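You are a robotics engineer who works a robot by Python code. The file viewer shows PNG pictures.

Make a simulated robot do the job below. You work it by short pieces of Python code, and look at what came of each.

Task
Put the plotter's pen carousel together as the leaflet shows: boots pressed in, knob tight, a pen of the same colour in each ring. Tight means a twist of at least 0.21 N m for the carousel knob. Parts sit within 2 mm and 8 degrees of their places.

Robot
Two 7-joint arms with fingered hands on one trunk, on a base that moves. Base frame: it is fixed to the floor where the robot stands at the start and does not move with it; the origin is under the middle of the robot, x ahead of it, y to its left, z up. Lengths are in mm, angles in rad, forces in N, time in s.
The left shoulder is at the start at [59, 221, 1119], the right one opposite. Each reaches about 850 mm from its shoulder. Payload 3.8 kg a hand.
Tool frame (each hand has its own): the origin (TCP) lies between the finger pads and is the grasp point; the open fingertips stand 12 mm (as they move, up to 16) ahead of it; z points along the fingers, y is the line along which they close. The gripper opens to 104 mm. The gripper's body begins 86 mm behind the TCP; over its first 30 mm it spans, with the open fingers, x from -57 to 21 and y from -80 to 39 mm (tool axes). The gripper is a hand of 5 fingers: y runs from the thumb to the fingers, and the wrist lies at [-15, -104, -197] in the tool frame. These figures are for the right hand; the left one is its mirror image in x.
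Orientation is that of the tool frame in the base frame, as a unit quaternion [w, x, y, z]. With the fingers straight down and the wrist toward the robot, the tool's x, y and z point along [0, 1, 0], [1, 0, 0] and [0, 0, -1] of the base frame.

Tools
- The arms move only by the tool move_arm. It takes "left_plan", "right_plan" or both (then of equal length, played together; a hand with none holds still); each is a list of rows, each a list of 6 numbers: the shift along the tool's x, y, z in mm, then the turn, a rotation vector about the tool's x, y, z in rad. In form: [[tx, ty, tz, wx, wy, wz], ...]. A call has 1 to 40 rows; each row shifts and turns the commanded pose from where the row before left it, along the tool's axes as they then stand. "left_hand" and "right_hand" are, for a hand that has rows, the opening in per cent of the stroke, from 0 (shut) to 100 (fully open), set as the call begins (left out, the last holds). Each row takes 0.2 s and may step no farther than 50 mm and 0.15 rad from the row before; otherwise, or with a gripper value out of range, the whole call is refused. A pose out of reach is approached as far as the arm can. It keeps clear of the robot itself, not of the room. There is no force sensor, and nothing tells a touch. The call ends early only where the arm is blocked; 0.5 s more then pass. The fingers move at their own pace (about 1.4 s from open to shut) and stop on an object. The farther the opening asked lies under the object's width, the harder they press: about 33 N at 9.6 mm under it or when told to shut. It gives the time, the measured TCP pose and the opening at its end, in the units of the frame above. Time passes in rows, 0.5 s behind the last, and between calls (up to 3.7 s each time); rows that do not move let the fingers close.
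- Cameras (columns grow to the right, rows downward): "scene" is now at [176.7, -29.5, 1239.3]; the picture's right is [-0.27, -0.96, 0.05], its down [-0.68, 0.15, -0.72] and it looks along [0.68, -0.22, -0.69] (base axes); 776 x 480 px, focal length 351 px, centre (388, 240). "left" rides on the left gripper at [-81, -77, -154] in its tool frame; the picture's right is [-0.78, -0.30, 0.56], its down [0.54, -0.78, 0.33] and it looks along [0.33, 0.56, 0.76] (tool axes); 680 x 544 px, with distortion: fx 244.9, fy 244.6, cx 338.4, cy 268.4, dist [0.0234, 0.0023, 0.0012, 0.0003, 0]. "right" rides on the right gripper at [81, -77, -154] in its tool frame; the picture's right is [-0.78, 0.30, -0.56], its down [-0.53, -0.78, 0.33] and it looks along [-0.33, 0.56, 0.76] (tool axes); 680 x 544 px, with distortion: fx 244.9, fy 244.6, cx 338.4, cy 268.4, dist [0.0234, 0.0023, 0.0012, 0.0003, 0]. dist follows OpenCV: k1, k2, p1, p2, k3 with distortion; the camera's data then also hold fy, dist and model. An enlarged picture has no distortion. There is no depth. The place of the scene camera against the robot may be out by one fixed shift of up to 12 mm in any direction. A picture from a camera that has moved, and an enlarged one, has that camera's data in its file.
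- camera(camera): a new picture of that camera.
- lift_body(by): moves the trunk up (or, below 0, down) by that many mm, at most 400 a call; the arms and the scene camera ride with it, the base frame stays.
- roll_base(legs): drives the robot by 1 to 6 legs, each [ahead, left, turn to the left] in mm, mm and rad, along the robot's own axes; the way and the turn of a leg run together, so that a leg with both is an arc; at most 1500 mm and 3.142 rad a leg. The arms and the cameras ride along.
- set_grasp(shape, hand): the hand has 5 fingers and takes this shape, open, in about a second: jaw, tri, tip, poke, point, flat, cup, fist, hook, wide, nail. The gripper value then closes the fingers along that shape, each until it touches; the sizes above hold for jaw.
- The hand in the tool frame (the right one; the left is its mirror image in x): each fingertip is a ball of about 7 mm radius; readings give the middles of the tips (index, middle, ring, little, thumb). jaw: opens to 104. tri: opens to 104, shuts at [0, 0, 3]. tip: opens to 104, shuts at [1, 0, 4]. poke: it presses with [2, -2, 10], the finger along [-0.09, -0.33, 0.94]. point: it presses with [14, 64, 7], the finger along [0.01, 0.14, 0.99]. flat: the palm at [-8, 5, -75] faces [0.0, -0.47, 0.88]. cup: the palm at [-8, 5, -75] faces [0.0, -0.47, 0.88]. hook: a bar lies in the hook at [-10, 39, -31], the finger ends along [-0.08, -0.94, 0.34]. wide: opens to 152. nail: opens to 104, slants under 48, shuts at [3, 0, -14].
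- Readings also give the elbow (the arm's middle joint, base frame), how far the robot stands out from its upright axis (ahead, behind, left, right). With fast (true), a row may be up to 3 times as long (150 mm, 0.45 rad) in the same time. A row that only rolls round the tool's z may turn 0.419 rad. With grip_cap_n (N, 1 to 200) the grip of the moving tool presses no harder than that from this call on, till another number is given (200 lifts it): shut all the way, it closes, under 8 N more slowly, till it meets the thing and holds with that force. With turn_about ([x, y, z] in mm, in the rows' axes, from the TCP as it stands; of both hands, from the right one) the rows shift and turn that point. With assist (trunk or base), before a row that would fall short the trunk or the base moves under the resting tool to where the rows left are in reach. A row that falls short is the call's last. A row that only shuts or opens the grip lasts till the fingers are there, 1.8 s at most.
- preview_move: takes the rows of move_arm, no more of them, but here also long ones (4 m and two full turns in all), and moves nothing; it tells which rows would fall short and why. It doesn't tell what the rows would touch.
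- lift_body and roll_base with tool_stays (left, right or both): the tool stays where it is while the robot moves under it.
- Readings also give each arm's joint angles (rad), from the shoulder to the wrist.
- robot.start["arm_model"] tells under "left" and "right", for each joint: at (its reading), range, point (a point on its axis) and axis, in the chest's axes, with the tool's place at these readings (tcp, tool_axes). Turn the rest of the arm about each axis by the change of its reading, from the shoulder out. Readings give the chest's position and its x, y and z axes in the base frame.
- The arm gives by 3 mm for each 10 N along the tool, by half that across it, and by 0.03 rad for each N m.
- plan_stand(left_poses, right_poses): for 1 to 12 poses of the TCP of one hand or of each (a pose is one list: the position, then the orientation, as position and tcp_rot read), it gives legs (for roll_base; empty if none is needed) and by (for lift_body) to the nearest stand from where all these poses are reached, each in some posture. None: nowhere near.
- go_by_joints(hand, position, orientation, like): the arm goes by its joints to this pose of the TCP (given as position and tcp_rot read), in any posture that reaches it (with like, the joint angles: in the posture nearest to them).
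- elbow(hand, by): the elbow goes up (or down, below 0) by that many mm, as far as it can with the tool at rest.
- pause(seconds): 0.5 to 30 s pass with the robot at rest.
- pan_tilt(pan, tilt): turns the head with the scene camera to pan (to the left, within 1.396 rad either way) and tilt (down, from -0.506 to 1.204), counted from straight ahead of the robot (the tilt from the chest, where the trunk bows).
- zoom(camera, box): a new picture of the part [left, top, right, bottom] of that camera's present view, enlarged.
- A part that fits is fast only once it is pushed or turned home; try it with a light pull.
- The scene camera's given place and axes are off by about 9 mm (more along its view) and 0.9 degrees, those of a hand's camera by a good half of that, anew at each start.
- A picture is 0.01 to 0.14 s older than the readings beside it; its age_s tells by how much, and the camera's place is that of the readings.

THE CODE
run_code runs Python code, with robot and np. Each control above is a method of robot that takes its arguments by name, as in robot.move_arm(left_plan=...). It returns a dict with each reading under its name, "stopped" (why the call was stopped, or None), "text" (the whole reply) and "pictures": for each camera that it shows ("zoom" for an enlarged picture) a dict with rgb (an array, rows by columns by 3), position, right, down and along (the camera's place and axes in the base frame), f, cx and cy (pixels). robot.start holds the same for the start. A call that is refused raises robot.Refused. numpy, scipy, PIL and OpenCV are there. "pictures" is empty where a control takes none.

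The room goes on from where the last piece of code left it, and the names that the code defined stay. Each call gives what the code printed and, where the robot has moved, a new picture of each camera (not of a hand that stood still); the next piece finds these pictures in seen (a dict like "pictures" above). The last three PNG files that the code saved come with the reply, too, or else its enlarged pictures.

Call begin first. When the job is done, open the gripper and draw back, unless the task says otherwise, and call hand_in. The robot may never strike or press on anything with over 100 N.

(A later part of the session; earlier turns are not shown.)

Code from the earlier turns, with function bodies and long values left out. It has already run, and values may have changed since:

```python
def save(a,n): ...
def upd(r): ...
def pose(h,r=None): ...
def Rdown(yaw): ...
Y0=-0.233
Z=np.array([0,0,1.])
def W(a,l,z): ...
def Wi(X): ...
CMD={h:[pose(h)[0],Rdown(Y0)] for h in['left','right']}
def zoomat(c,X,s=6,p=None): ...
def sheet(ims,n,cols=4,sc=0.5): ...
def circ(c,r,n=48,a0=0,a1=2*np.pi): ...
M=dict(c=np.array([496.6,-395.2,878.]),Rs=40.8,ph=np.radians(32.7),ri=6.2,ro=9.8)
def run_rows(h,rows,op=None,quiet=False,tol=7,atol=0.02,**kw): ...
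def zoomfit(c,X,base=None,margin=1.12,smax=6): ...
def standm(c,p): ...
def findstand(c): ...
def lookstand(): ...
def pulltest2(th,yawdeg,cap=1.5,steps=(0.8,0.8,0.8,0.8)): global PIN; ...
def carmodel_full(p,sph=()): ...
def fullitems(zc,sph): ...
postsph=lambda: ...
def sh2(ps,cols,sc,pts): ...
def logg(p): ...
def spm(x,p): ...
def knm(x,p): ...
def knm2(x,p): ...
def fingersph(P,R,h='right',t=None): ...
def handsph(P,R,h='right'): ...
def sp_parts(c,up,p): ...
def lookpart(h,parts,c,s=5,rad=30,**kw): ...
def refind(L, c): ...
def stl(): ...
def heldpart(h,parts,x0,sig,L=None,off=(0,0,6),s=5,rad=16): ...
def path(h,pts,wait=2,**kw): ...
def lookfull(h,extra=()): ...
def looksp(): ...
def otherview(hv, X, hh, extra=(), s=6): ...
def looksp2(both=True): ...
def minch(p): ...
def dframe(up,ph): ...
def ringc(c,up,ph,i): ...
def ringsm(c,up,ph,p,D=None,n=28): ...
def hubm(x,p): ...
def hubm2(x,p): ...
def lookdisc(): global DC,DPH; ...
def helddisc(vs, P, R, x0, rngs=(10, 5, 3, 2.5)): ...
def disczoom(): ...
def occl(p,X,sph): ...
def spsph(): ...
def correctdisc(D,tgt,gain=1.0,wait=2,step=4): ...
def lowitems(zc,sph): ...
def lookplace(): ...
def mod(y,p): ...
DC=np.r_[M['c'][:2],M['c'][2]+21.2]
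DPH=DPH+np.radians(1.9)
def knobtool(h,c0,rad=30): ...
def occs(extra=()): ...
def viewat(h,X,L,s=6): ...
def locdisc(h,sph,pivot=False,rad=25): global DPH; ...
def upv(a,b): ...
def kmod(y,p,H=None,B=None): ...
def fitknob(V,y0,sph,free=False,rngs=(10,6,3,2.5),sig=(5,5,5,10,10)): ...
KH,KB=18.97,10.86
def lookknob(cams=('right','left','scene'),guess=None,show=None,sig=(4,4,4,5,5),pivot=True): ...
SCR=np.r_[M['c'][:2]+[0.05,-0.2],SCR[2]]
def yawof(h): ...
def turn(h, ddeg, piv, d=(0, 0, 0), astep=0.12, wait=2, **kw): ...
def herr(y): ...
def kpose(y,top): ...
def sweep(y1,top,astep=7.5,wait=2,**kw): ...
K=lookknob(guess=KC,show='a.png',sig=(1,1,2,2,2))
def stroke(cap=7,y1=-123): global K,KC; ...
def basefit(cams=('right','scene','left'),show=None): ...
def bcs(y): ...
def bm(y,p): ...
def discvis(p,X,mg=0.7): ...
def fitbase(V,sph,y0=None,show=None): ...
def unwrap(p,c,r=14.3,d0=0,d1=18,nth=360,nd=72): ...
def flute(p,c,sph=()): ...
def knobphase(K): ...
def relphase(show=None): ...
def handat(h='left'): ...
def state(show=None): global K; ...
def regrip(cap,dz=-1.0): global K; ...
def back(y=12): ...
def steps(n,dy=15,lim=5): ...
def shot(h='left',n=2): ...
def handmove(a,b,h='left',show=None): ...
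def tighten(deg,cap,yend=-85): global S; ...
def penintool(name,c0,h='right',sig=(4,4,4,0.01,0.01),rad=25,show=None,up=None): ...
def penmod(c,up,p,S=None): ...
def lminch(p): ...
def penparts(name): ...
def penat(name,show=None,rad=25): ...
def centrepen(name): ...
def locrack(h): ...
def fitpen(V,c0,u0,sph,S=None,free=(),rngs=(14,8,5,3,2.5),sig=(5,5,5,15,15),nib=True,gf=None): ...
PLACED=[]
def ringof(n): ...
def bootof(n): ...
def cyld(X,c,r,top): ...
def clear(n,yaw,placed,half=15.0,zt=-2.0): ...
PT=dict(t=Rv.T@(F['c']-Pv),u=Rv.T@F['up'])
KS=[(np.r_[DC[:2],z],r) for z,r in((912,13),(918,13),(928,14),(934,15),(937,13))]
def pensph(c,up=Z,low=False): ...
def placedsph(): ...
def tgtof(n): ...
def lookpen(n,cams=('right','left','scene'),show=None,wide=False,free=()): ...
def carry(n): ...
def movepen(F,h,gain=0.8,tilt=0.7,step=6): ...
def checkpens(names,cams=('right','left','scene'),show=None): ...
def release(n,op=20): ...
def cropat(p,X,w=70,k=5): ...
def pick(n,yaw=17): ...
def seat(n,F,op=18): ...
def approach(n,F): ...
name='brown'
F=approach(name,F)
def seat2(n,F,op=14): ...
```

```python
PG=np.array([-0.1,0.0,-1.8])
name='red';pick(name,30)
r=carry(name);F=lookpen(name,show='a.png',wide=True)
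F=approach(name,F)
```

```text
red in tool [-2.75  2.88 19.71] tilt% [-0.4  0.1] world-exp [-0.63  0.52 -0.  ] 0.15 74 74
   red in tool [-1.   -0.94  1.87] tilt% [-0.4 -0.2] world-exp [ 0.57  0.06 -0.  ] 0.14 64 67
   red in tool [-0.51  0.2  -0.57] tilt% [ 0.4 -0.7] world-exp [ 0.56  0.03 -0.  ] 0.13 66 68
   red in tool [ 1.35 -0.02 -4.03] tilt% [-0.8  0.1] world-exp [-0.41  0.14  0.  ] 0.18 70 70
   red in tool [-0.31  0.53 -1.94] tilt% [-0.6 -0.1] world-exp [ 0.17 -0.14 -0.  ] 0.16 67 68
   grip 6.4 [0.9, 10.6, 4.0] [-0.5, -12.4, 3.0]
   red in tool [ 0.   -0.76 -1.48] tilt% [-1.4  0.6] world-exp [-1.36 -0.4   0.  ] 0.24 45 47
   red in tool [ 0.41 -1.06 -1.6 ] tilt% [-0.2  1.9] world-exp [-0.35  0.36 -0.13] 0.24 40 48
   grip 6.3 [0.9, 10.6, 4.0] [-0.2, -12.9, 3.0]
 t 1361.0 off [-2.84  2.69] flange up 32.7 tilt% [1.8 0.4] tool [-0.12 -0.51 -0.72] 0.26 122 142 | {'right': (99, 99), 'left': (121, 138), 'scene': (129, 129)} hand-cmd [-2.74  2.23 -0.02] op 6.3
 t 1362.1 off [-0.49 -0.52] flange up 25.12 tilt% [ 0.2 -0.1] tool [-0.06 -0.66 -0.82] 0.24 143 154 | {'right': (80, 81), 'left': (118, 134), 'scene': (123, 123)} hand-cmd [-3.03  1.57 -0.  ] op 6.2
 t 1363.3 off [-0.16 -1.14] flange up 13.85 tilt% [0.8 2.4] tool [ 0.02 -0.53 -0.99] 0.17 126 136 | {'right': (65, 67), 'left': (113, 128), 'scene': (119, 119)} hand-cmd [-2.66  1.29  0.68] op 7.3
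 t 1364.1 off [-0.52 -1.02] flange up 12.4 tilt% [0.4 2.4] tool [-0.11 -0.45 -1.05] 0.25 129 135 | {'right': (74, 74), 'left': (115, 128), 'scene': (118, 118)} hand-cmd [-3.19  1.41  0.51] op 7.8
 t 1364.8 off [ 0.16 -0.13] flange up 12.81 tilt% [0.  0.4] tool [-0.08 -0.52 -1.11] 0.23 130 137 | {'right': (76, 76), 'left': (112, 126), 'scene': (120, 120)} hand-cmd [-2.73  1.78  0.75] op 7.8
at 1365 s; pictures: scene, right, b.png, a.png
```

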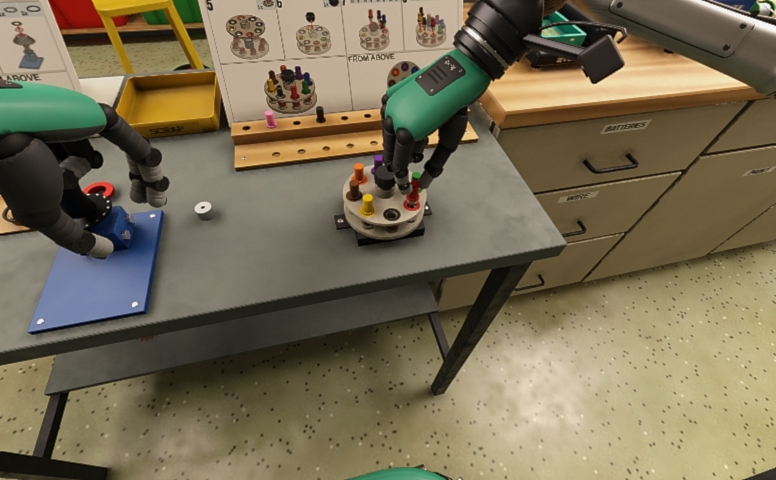

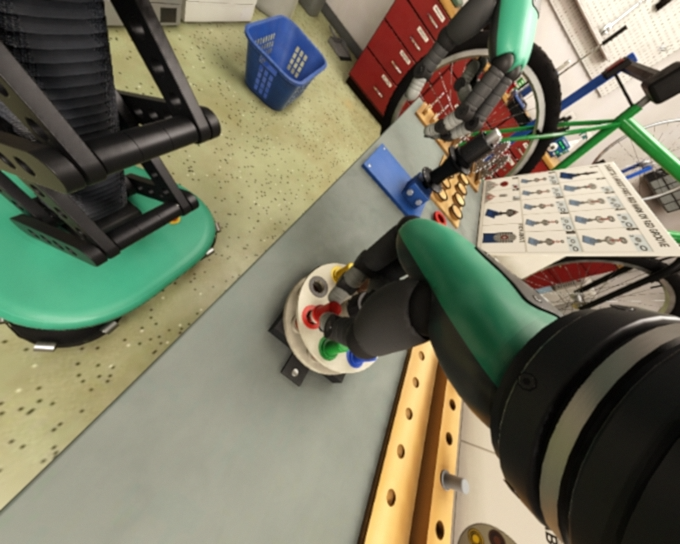

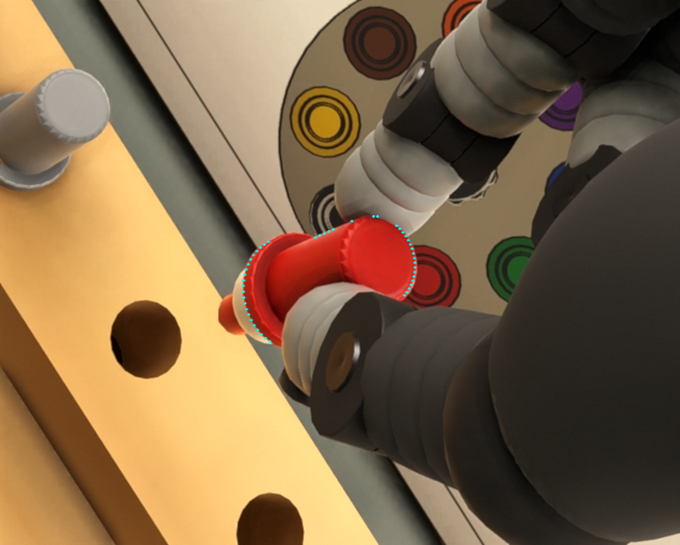

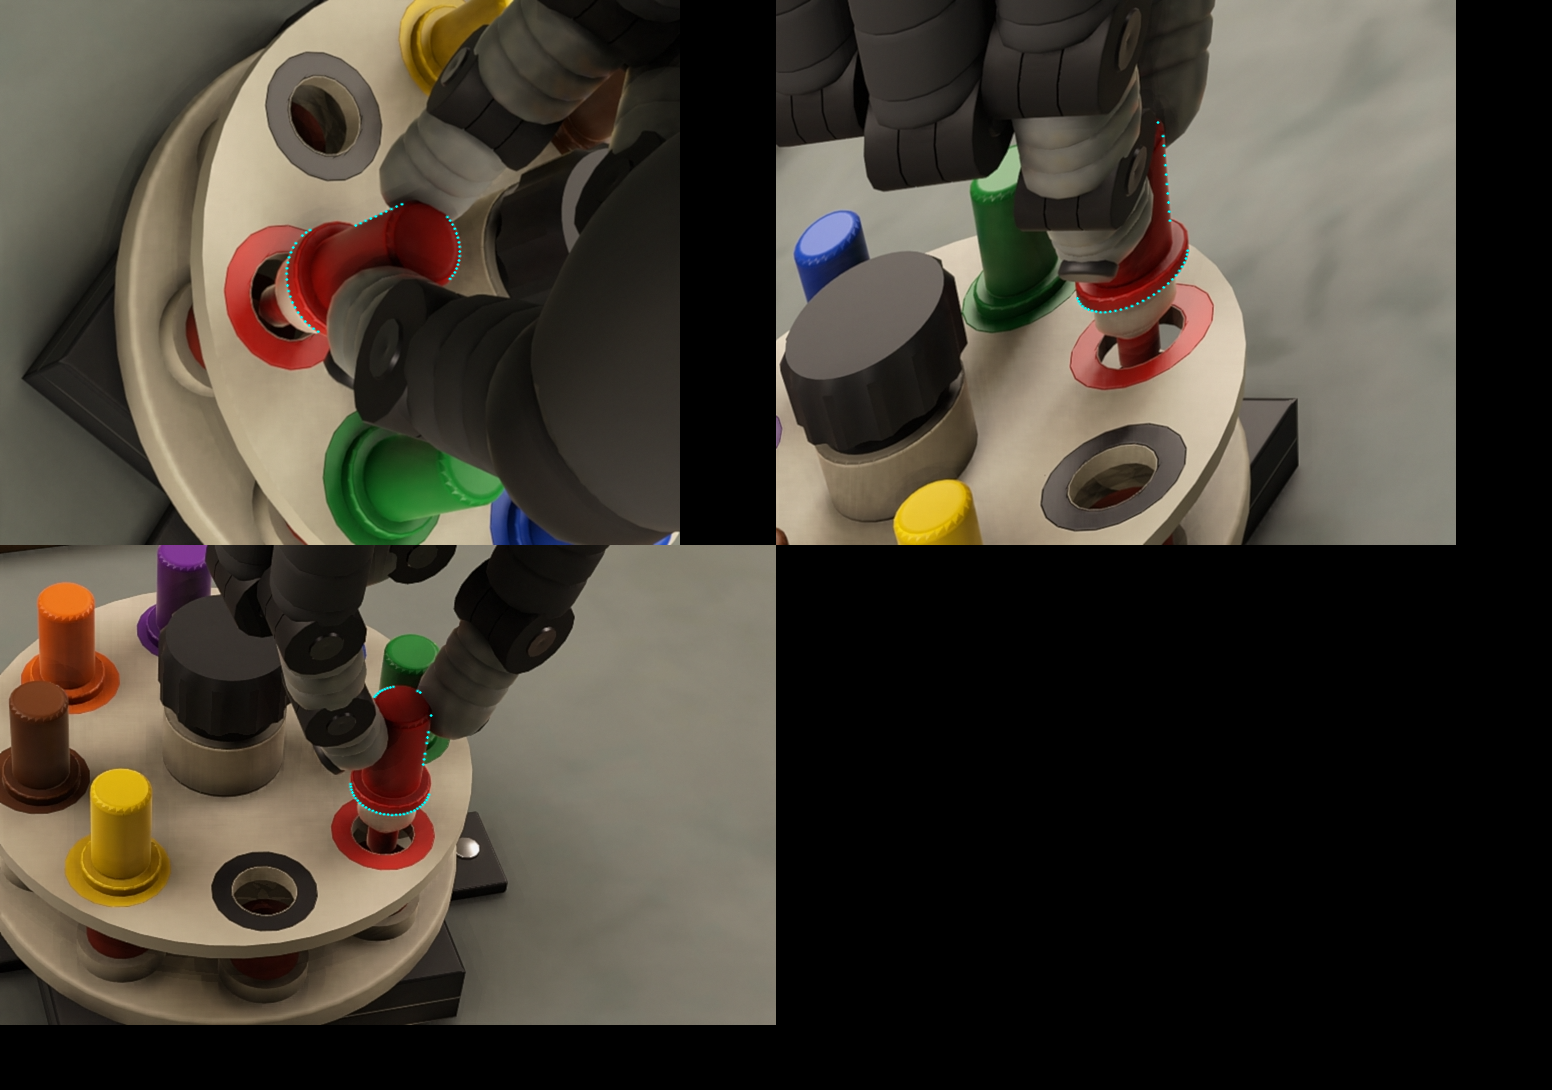

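```python
def seat2(n,F,op=14,hs=(7,3.5,1.0)):
    for h in hs:
        t0=PT['t'][2];movepen(F,h,0.45,0,3);F=lookpen(n,show='b.png')
        assert (h<2 or np.abs(F['y'][3:5]).max()<9) and PT['t'][2]>t0-1.2 and F['h']<h+1.8,'pen caught'
    release(n,op);return checkpens(PLACED[-1:],show='a.png')
o=seat2(name,F,16,(7,3,0.2))
PG=np.array([-0.1,0.0,-1.0])
name='black';pick(name,30)
r=carry(name);F=lookpen(name,show='a.png',wide=True)
```

```text
t 1365.7 off [-0.25 -0.76] flange up 7.2 tilt% [ 1.  -0.3] tool [-0.06 -0.43 -1.03] 0.33 123 129 | {'right': (67, 68), 'left': (111, 124), 'scene': (116, 116)} hand-cmd [-2.73  0.79  1.02] op 7.8
 t 1366.6 off [0.24 0.06] flange up 3.25 tilt% [-0.5  0.8] tool [-0.01 -0.53 -1.3 ] 0.38 113 133 | {'right': (64, 66), 'left': (108, 120), 'scene': (117, 117)} hand-cmd [-2.79  1.72  1.01] op 7.8
 t 1367.5 off [0.14 0.05] flange up -0.21 tilt% [0.7 0.4] tool [-0.06 -0.61 -1.34] 0.43 84 103 | {'right': (63, 64), 'left': (104, 119), 'scene': (117, 117)} hand-cmd [-2.43  1.63  0.56] op 8.0
   tips [-0.5, 16.3, 5.2] [-0.5, -15.6, 3.0]
   red flange-ring [ 0.16  0.11 -0.06] tilt deg 0.4 [ 0.62 -0.28] 0.37 131 170 ['right', 'left', 'scene']
   black in tool [-2.75  1.64 23.6 ] tilt% [ 0.3 -0.3] world-exp [-0.13  0.38  0.  ] 0.18 65 68
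   black in tool [0.04 0.24 0.64] tilt% [-0.6  0.1] world-exp [-0.05 -0.83  0.  ] 0.19 65 68
   black in tool [ 0.49 -0.51 -1.99] tilt% [-1.1  0.4] world-exp [-0.21 -0.22 -0.  ] 0.21 65 67
   black in tool [-0.32  0.11 -1.27] tilt% [-1.   0.3] world-exp [-0.44 -0.33 -0.  ] 0.22 64 66
   grip 5.4 [1.1, 10.6, 5.0] [-0.3, -13.3, 3.1]
   black in tool [-0.31 -1.43 -0.96] tilt% [-4.   0.4] world-exp [-1.8  -0.84  0.  ] 0.71 43 54
   black in tool [ 0.04 -2.18 -1.24] tilt% [-4.9  0.3] world-exp [-0.78 -0.01 -0.05] 0.28 50 55
   grip 5.3 [1.1, 10.6, 5.0] [0.3, -13.6, 3.0]
 t 1385.4 off [-2.5   1.68] flange up 33.61 tilt% [0.9 1. ] tool [-0.66 -1.52  0.08] 0.34 122 152 | {'right': (108, 108), 'left': (97, 104), 'scene': (105, 105)} hand-cmd [-3.04  1.59  1.63] op 5.0
at 1385 s; pictures: scene, right, b.png, a.png
```

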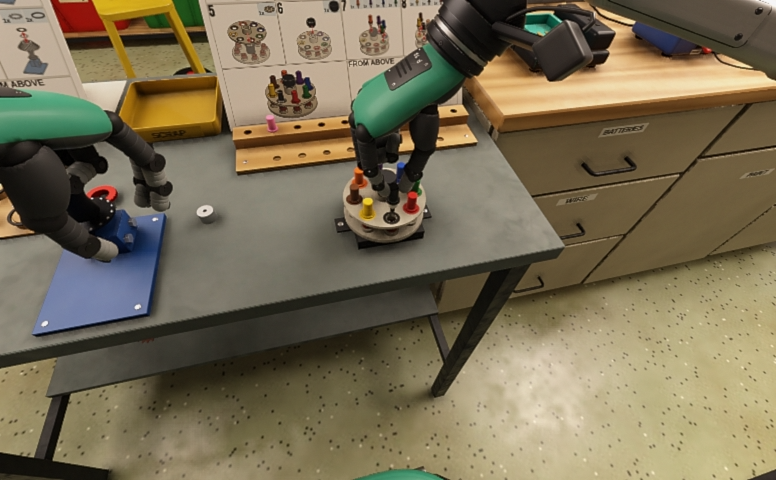

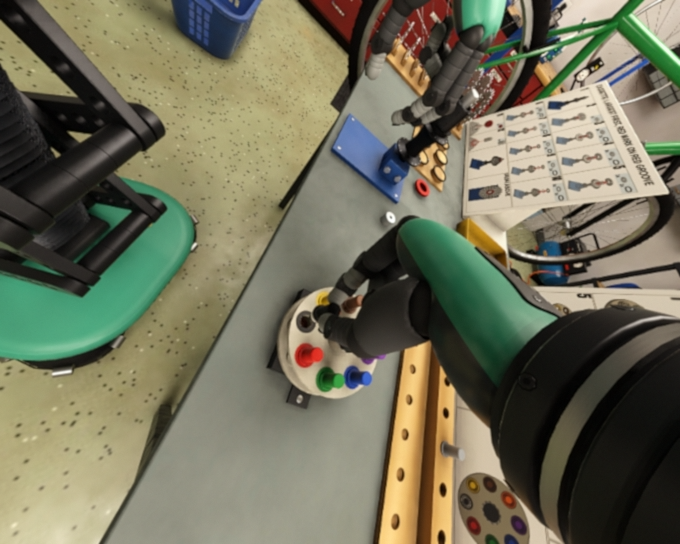

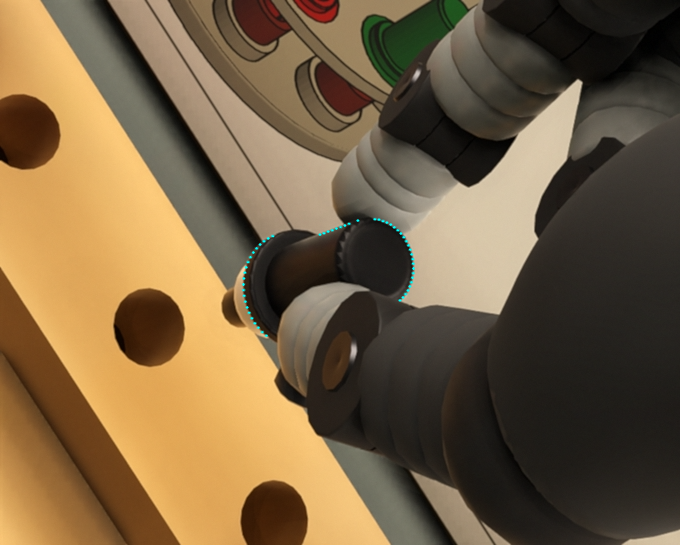

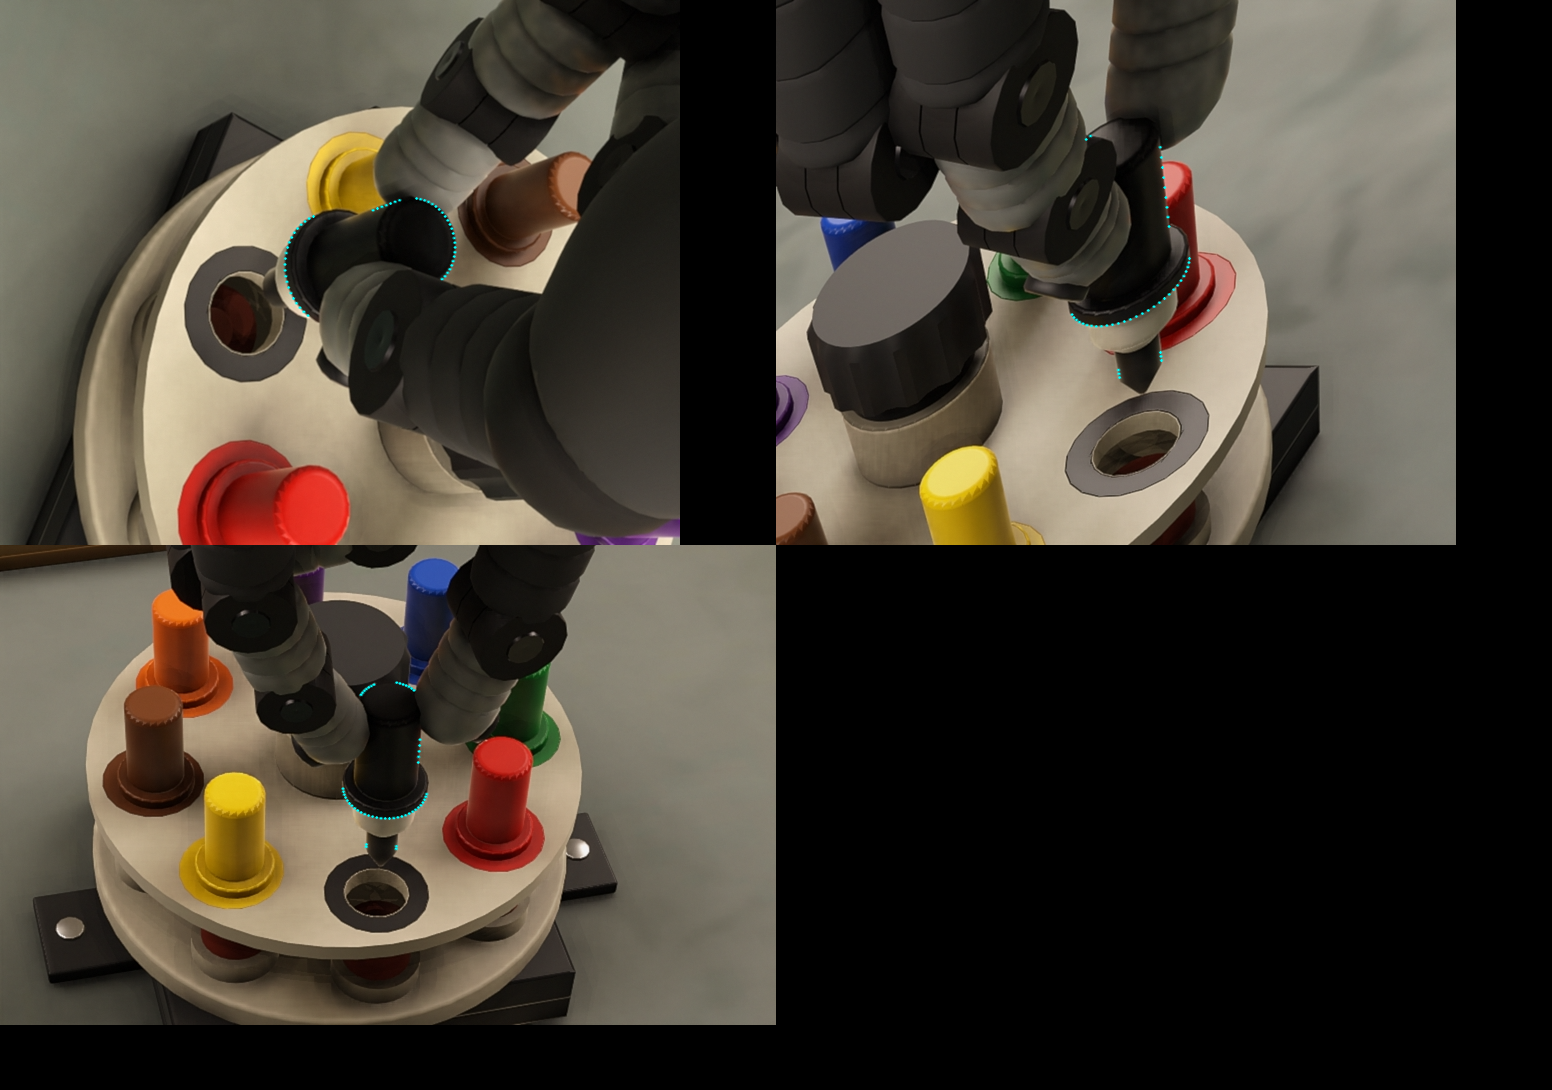

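```python
F=approach(name,F);assert np.linalg.norm(F['e'])<1.0
o=seat2(name,F,15)
```

```text
t 1386.3 off [-0.43  0.69] flange up 24.32 tilt% [1.  0.1] tool [-0.8  -1.48  0.17] 0.28 119 155 | {'right': (96, 96), 'left': (96, 102), 'scene': (101, 101)} hand-cmd [-3.14  2.08  1.04] op 5.0
 t 1387.2 off [-0.15 -0.64] flange up 12.83 tilt% [1.3 1.1] tool [-0.81 -1.35  0.14] 0.28 129 152 | {'right': (88, 89), 'left': (84, 98), 'scene': (95, 95)} hand-cmd [-3.02  1.22  0.85] op 5.0
 t 1387.9 off [ 0.59 -0.65] flange up 12.47 tilt% [0.1 0.5] tool [-0.81 -1.37  0.16] 0.29 137 150 | {'right': (92, 92), 'left': (87, 98), 'scene': (96, 96)} hand-cmd [-2.43  0.99  0.83] op 5.0
 t 1388.6 off [-0.07 -0.09] flange up 13.11 tilt% [0.2 0.5] tool [-0.83 -1.35  0.15] 0.26 136 151 | {'right': (93, 94), 'left': (84, 98), 'scene': (94, 94)} hand-cmd [-2.83  1.25  1.43] op 5.0
 t 1389.7 off [ 0.34 -0.51] flange up 6.99 tilt% [-0.9 -1.6] tool [-0.72 -1.47 -0.11] 0.24 123 150 | {'right': (75, 75), 'left': (86, 99), 'scene': (87, 87)} hand-cmd [-2.65  0.16  1.17] op 5.0
 t 1390.6 off [0.02 0.09] flange up 4.01 tilt% [-0.7 -2.9] tool [-0.66 -1.54 -0.12] 0.23 129 151 | {'right': (76, 81), 'left': (86, 95), 'scene': (86, 86)} hand-cmd [-2.66  0.21  1.66] op 5.0
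 t 1391.5 off [-0.3  -0.21] flange up -0.34 tilt% [ 1.5 -0.1] tool [-0.87 -1.44  0.08] 0.23 110 125 | {'right': (74, 79), 'left': (81, 96), 'scene': (83, 83)} hand-cmd [-2.54  0.76  0.52] op 5.0
   tips [-0.8, 14.4, 4.5] [-0.2, -16.1, 2.9]
   black flange-ring [-0.1  -0.56 -0.48] tilt deg 0.9 [ 1.61 -0.37] 0.35 154 183 ['right', 'left', 'scene']
at 1395 s; pictures: scene, right, b.png, a.png
```

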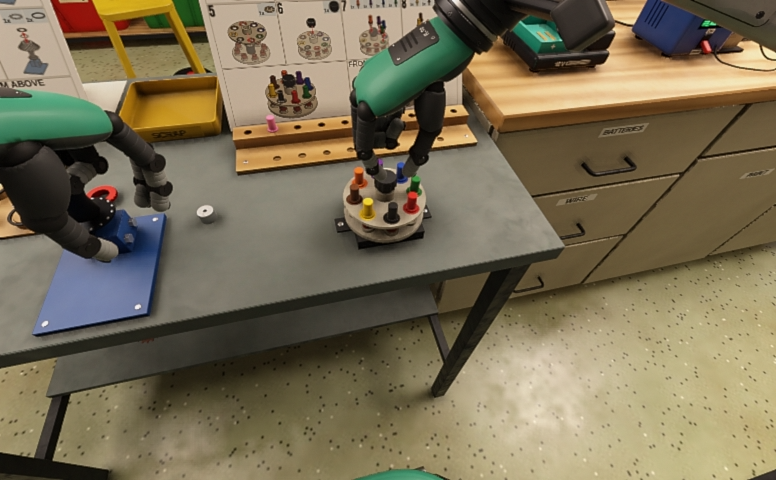

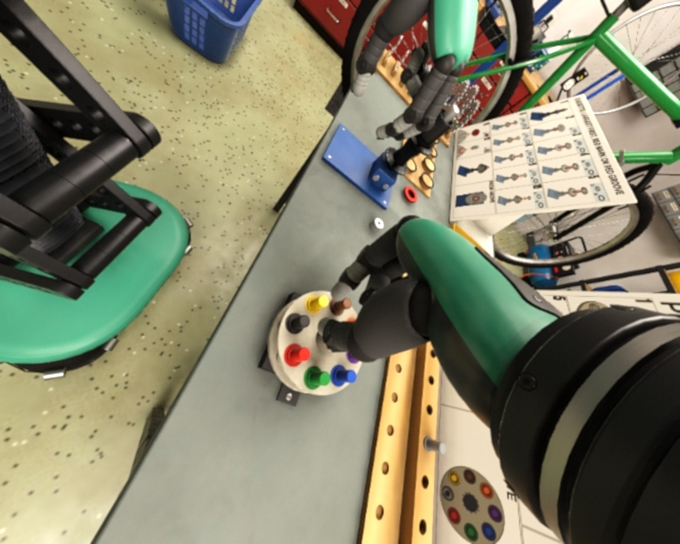

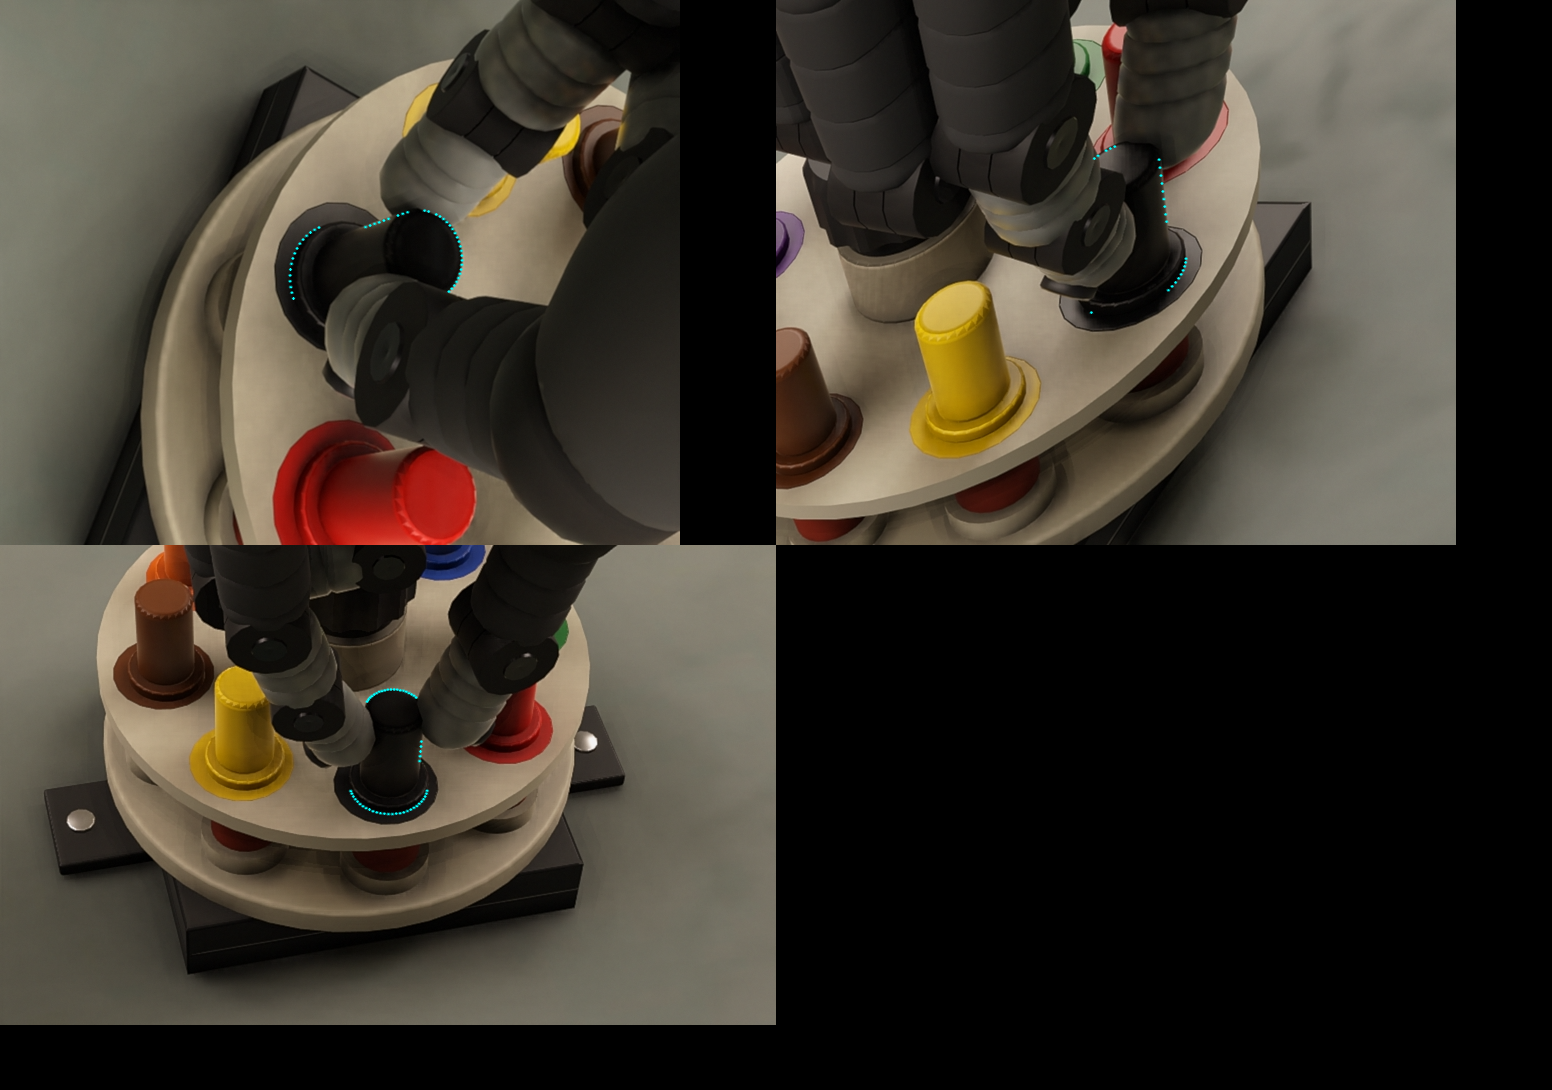

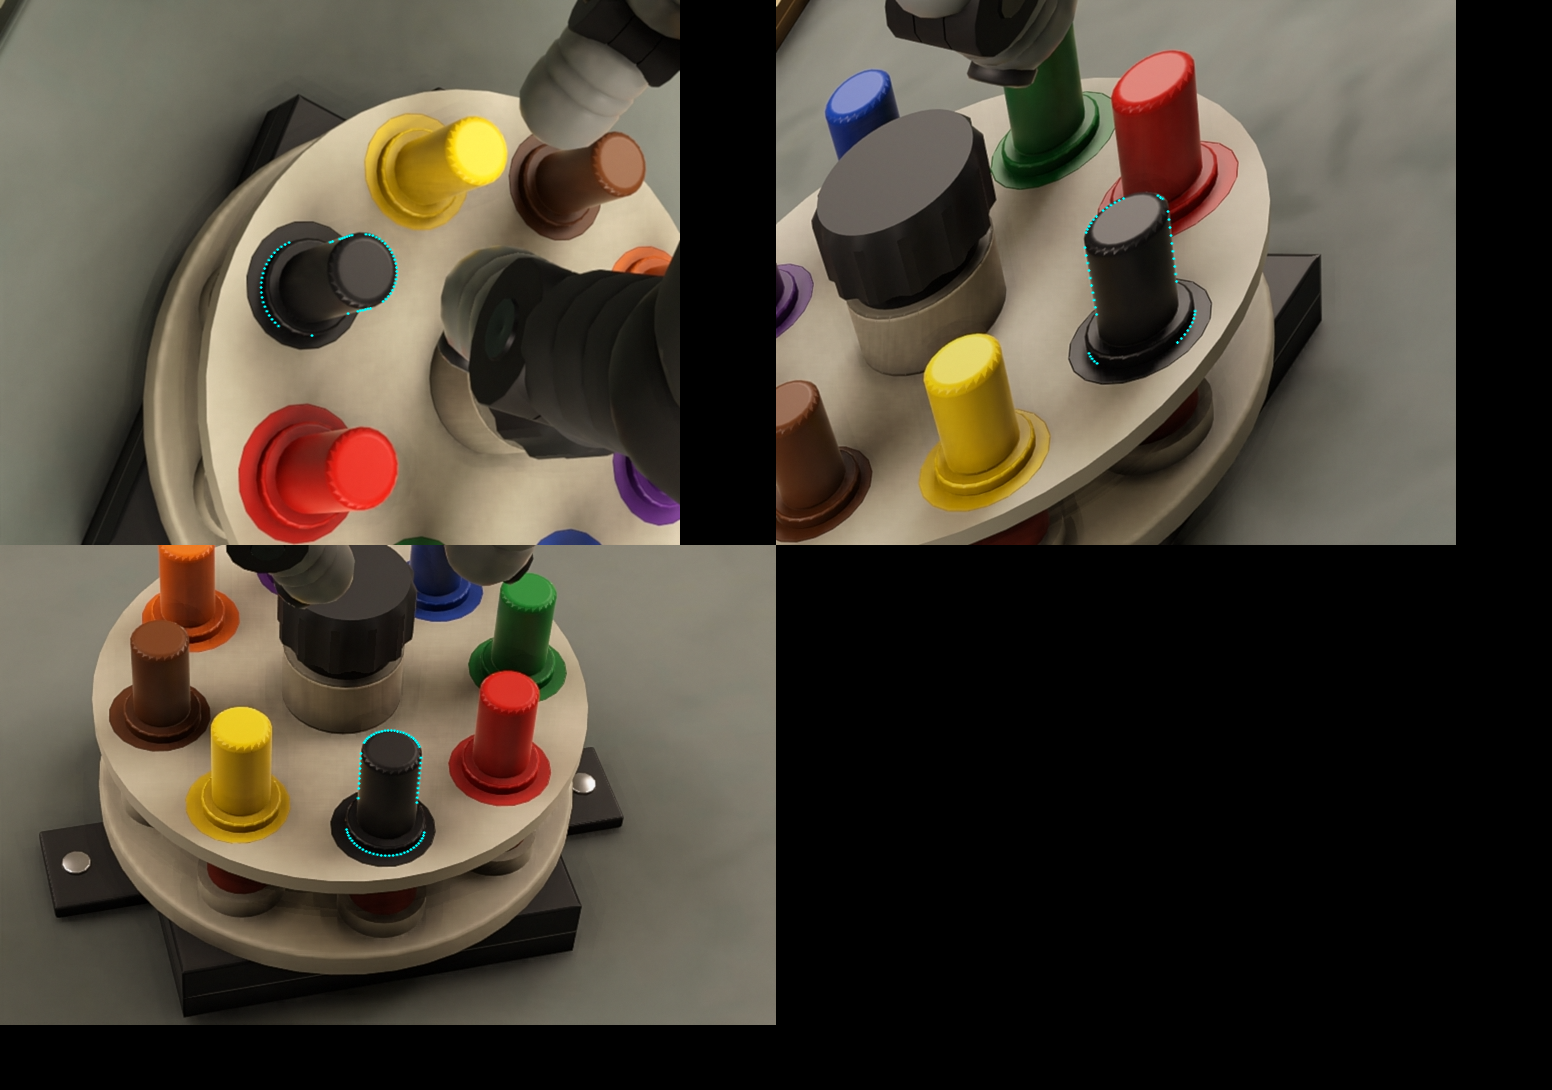

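```python
p,R=CMD['right']
path('right',[(np.r_[p[:2],1010],None,15),(W(440,-345,1005),Rdown(Y0+0.4),28)],wait=2,quiet=True)
run_rows('right',[[0.]*6]*4,op=100,quiet=True)
o=checkpens(PLACED)
sph=KS+placedsph();Ls={h:locdisc(h,sph,pivot=h=='right') for h in('right','left','scene')}
V=[viewat(h,K['c']-10*Z,Ls[h]) for h in Ls]
K2=fitknob(V,np.r_[K['c'],0,0],placedsph(),sig=(1,1,1,2,2));fl=[flute(p,K2['c'],placedsph())[0] for p in V]
print('knob z',K2['c'][2]-KH-SCR[2],'tilt',K2['y'][3:5],'flutes',fl,'knob-disc',[(f-np.degrees(DPH-3*np.pi/4))%30 for f in fl],'(was 23.1)')
ims=[zoomfit(h,np.vstack([circ(M['c']-10*Z,60,16)[0],circ(DC+28*Z,50,16)[0]]),None,1.1)['rgb'] for h in('right','left','scene')]
ims.append(zoomat('scene',W(735,-130,905),2.2)['rgb'])
sheet(ims,'a.png',2,1.0)
```

```text
orange flange-ring [ 0.1   0.56 -0.38] tilt deg 1.0 [ 1.7  -0.57] 0.41 141 158 ['right', 'left', 'scene']
   purple flange-ring [-0.03  0.45 -0.48] tilt deg 0.6 [ 1.1  -0.02] 0.44 145 178 ['right', 'left', 'scene']
   blue flange-ring [ 0.35 -0.22 -0.33] tilt deg 1.0 [1.65 0.64] 0.41 141 162 ['right', 'left', 'scene']
   green flange-ring [ 0.28 -0.17 -0.2 ] tilt deg 0.1 [-0.06  0.12] 0.25 137 179 ['right', 'left', 'scene']
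   yellow flange-ring [-0.09 -0.72 -0.66] tilt deg 0.1 [-0.01  0.18] 0.34 137 171 ['right', 'left', 'scene']
   brown flange-ring [-0.73 -0.25 -0.33] tilt deg 0.7 [ 0.93 -0.71] 0.4 149 175 ['right', 'left', 'scene']
   red flange-ring [ 0.25 -0.21 -0.18] tilt deg 0.6 [0.3  1.06] 0.45 140 170 ['right', 'left', 'scene']
   black flange-ring [-0.07 -0.44 -0.42] tilt deg 0.9 [ 1.27 -0.96] 0.36 139 163 ['right', 'left', 'scene']
knob z -12.118910825899206 tilt [-1.51  0.36] flutes [np.float64(24.75), np.float64(23.75), np.float64(24.5)] knob-disc [np.float64(23.360789809094214), np.float64(22.360789809094214), np.float64(23.110789809094214)] (was 23.1)
at 1450 s; pictures: scene, right, a.png
```

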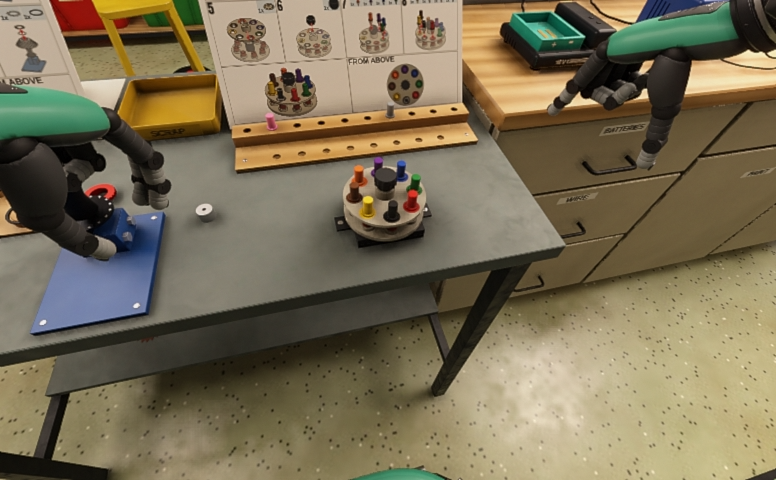

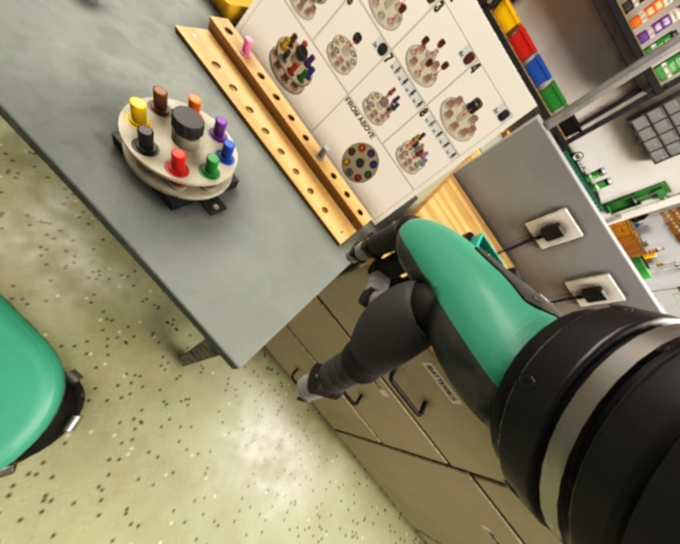

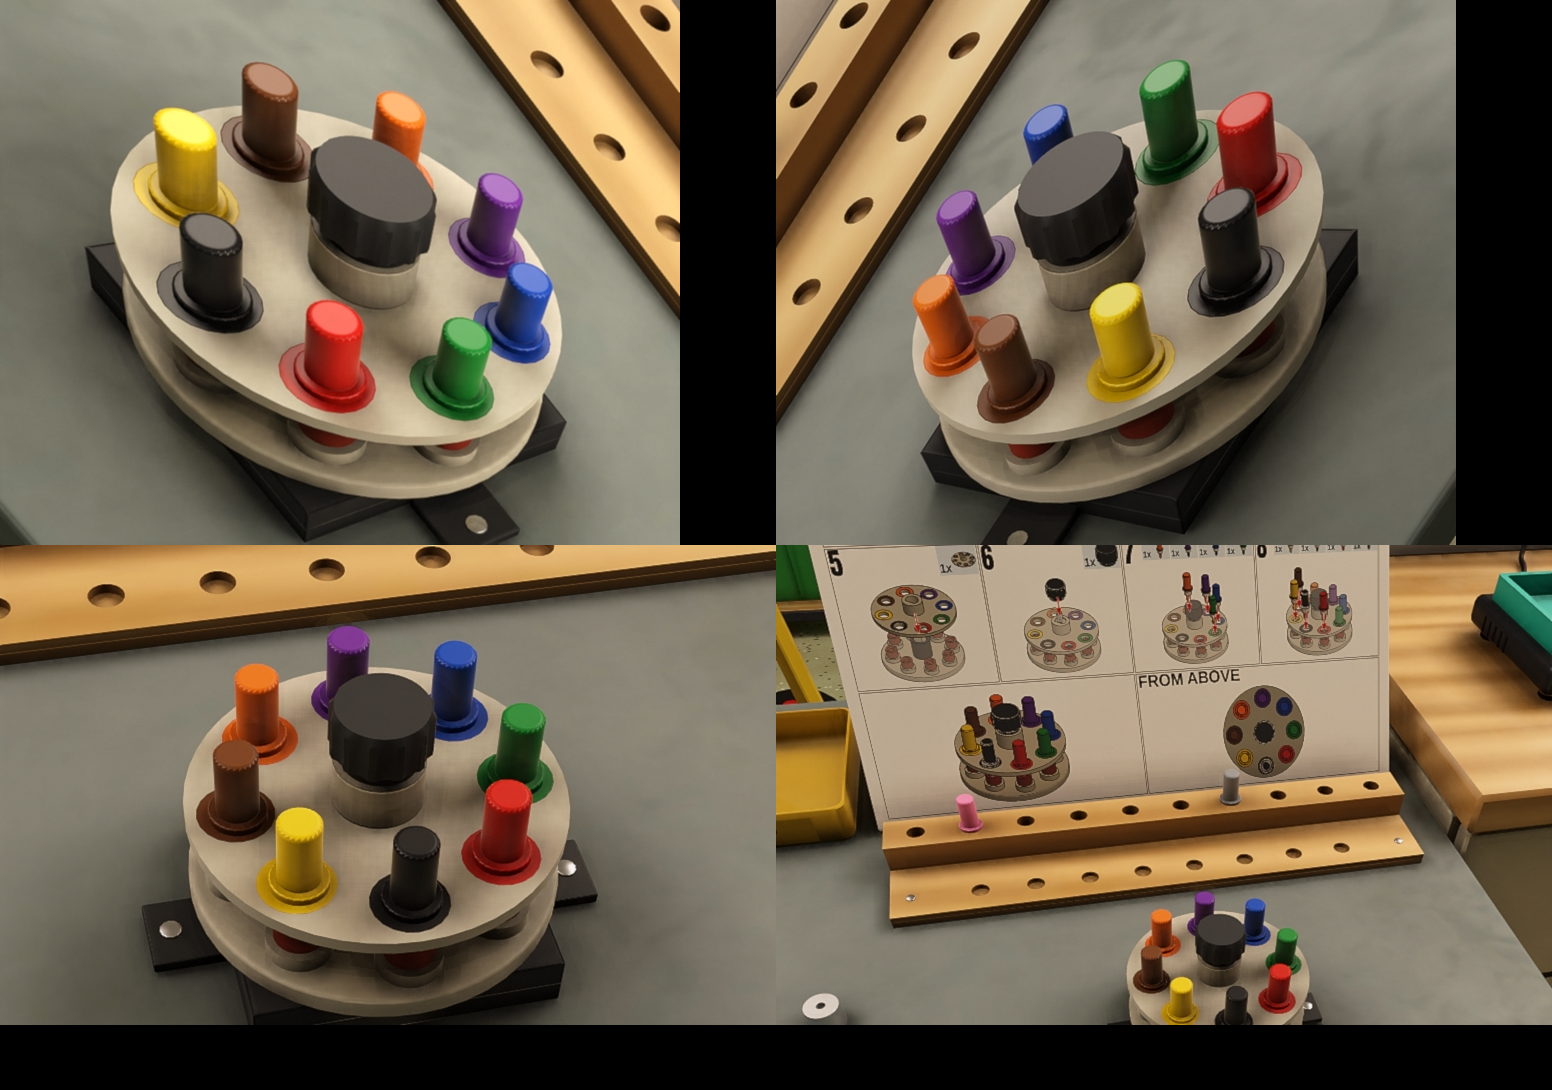

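```python
run_rows('left',[[0.]*6]*4,op=100,quiet=True)
r=upd(robot.pause(seconds=2))
print(Wi(pose('left')[0]),Wi(pose('right')[0]),r['left_opening'],r['right_opening'])
save(zoomat('scene',DC+5*Z,5)['rgb'],'a.png')
```

```text
[ 397.19  126.22 1002.  ] [ 438.02 -345.09 1007.1 ] 102.9 95.0
at 1458 s; pictures: scene, left, a.png
```

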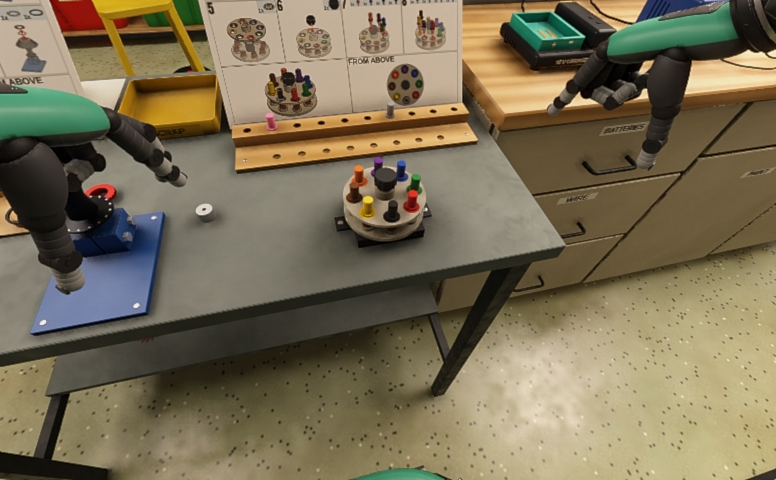

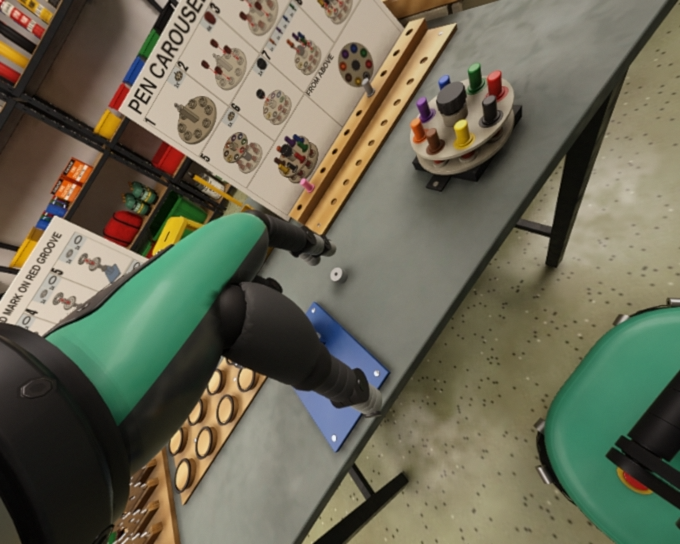

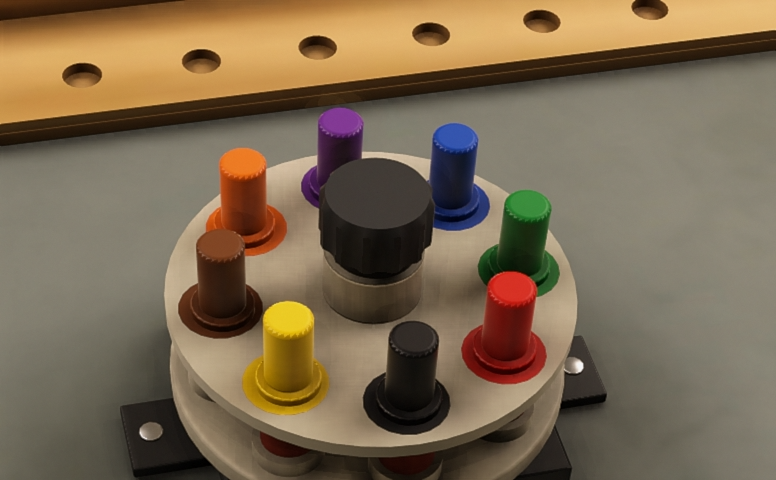

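Request:
hand_in()

```text
Handed in.
```

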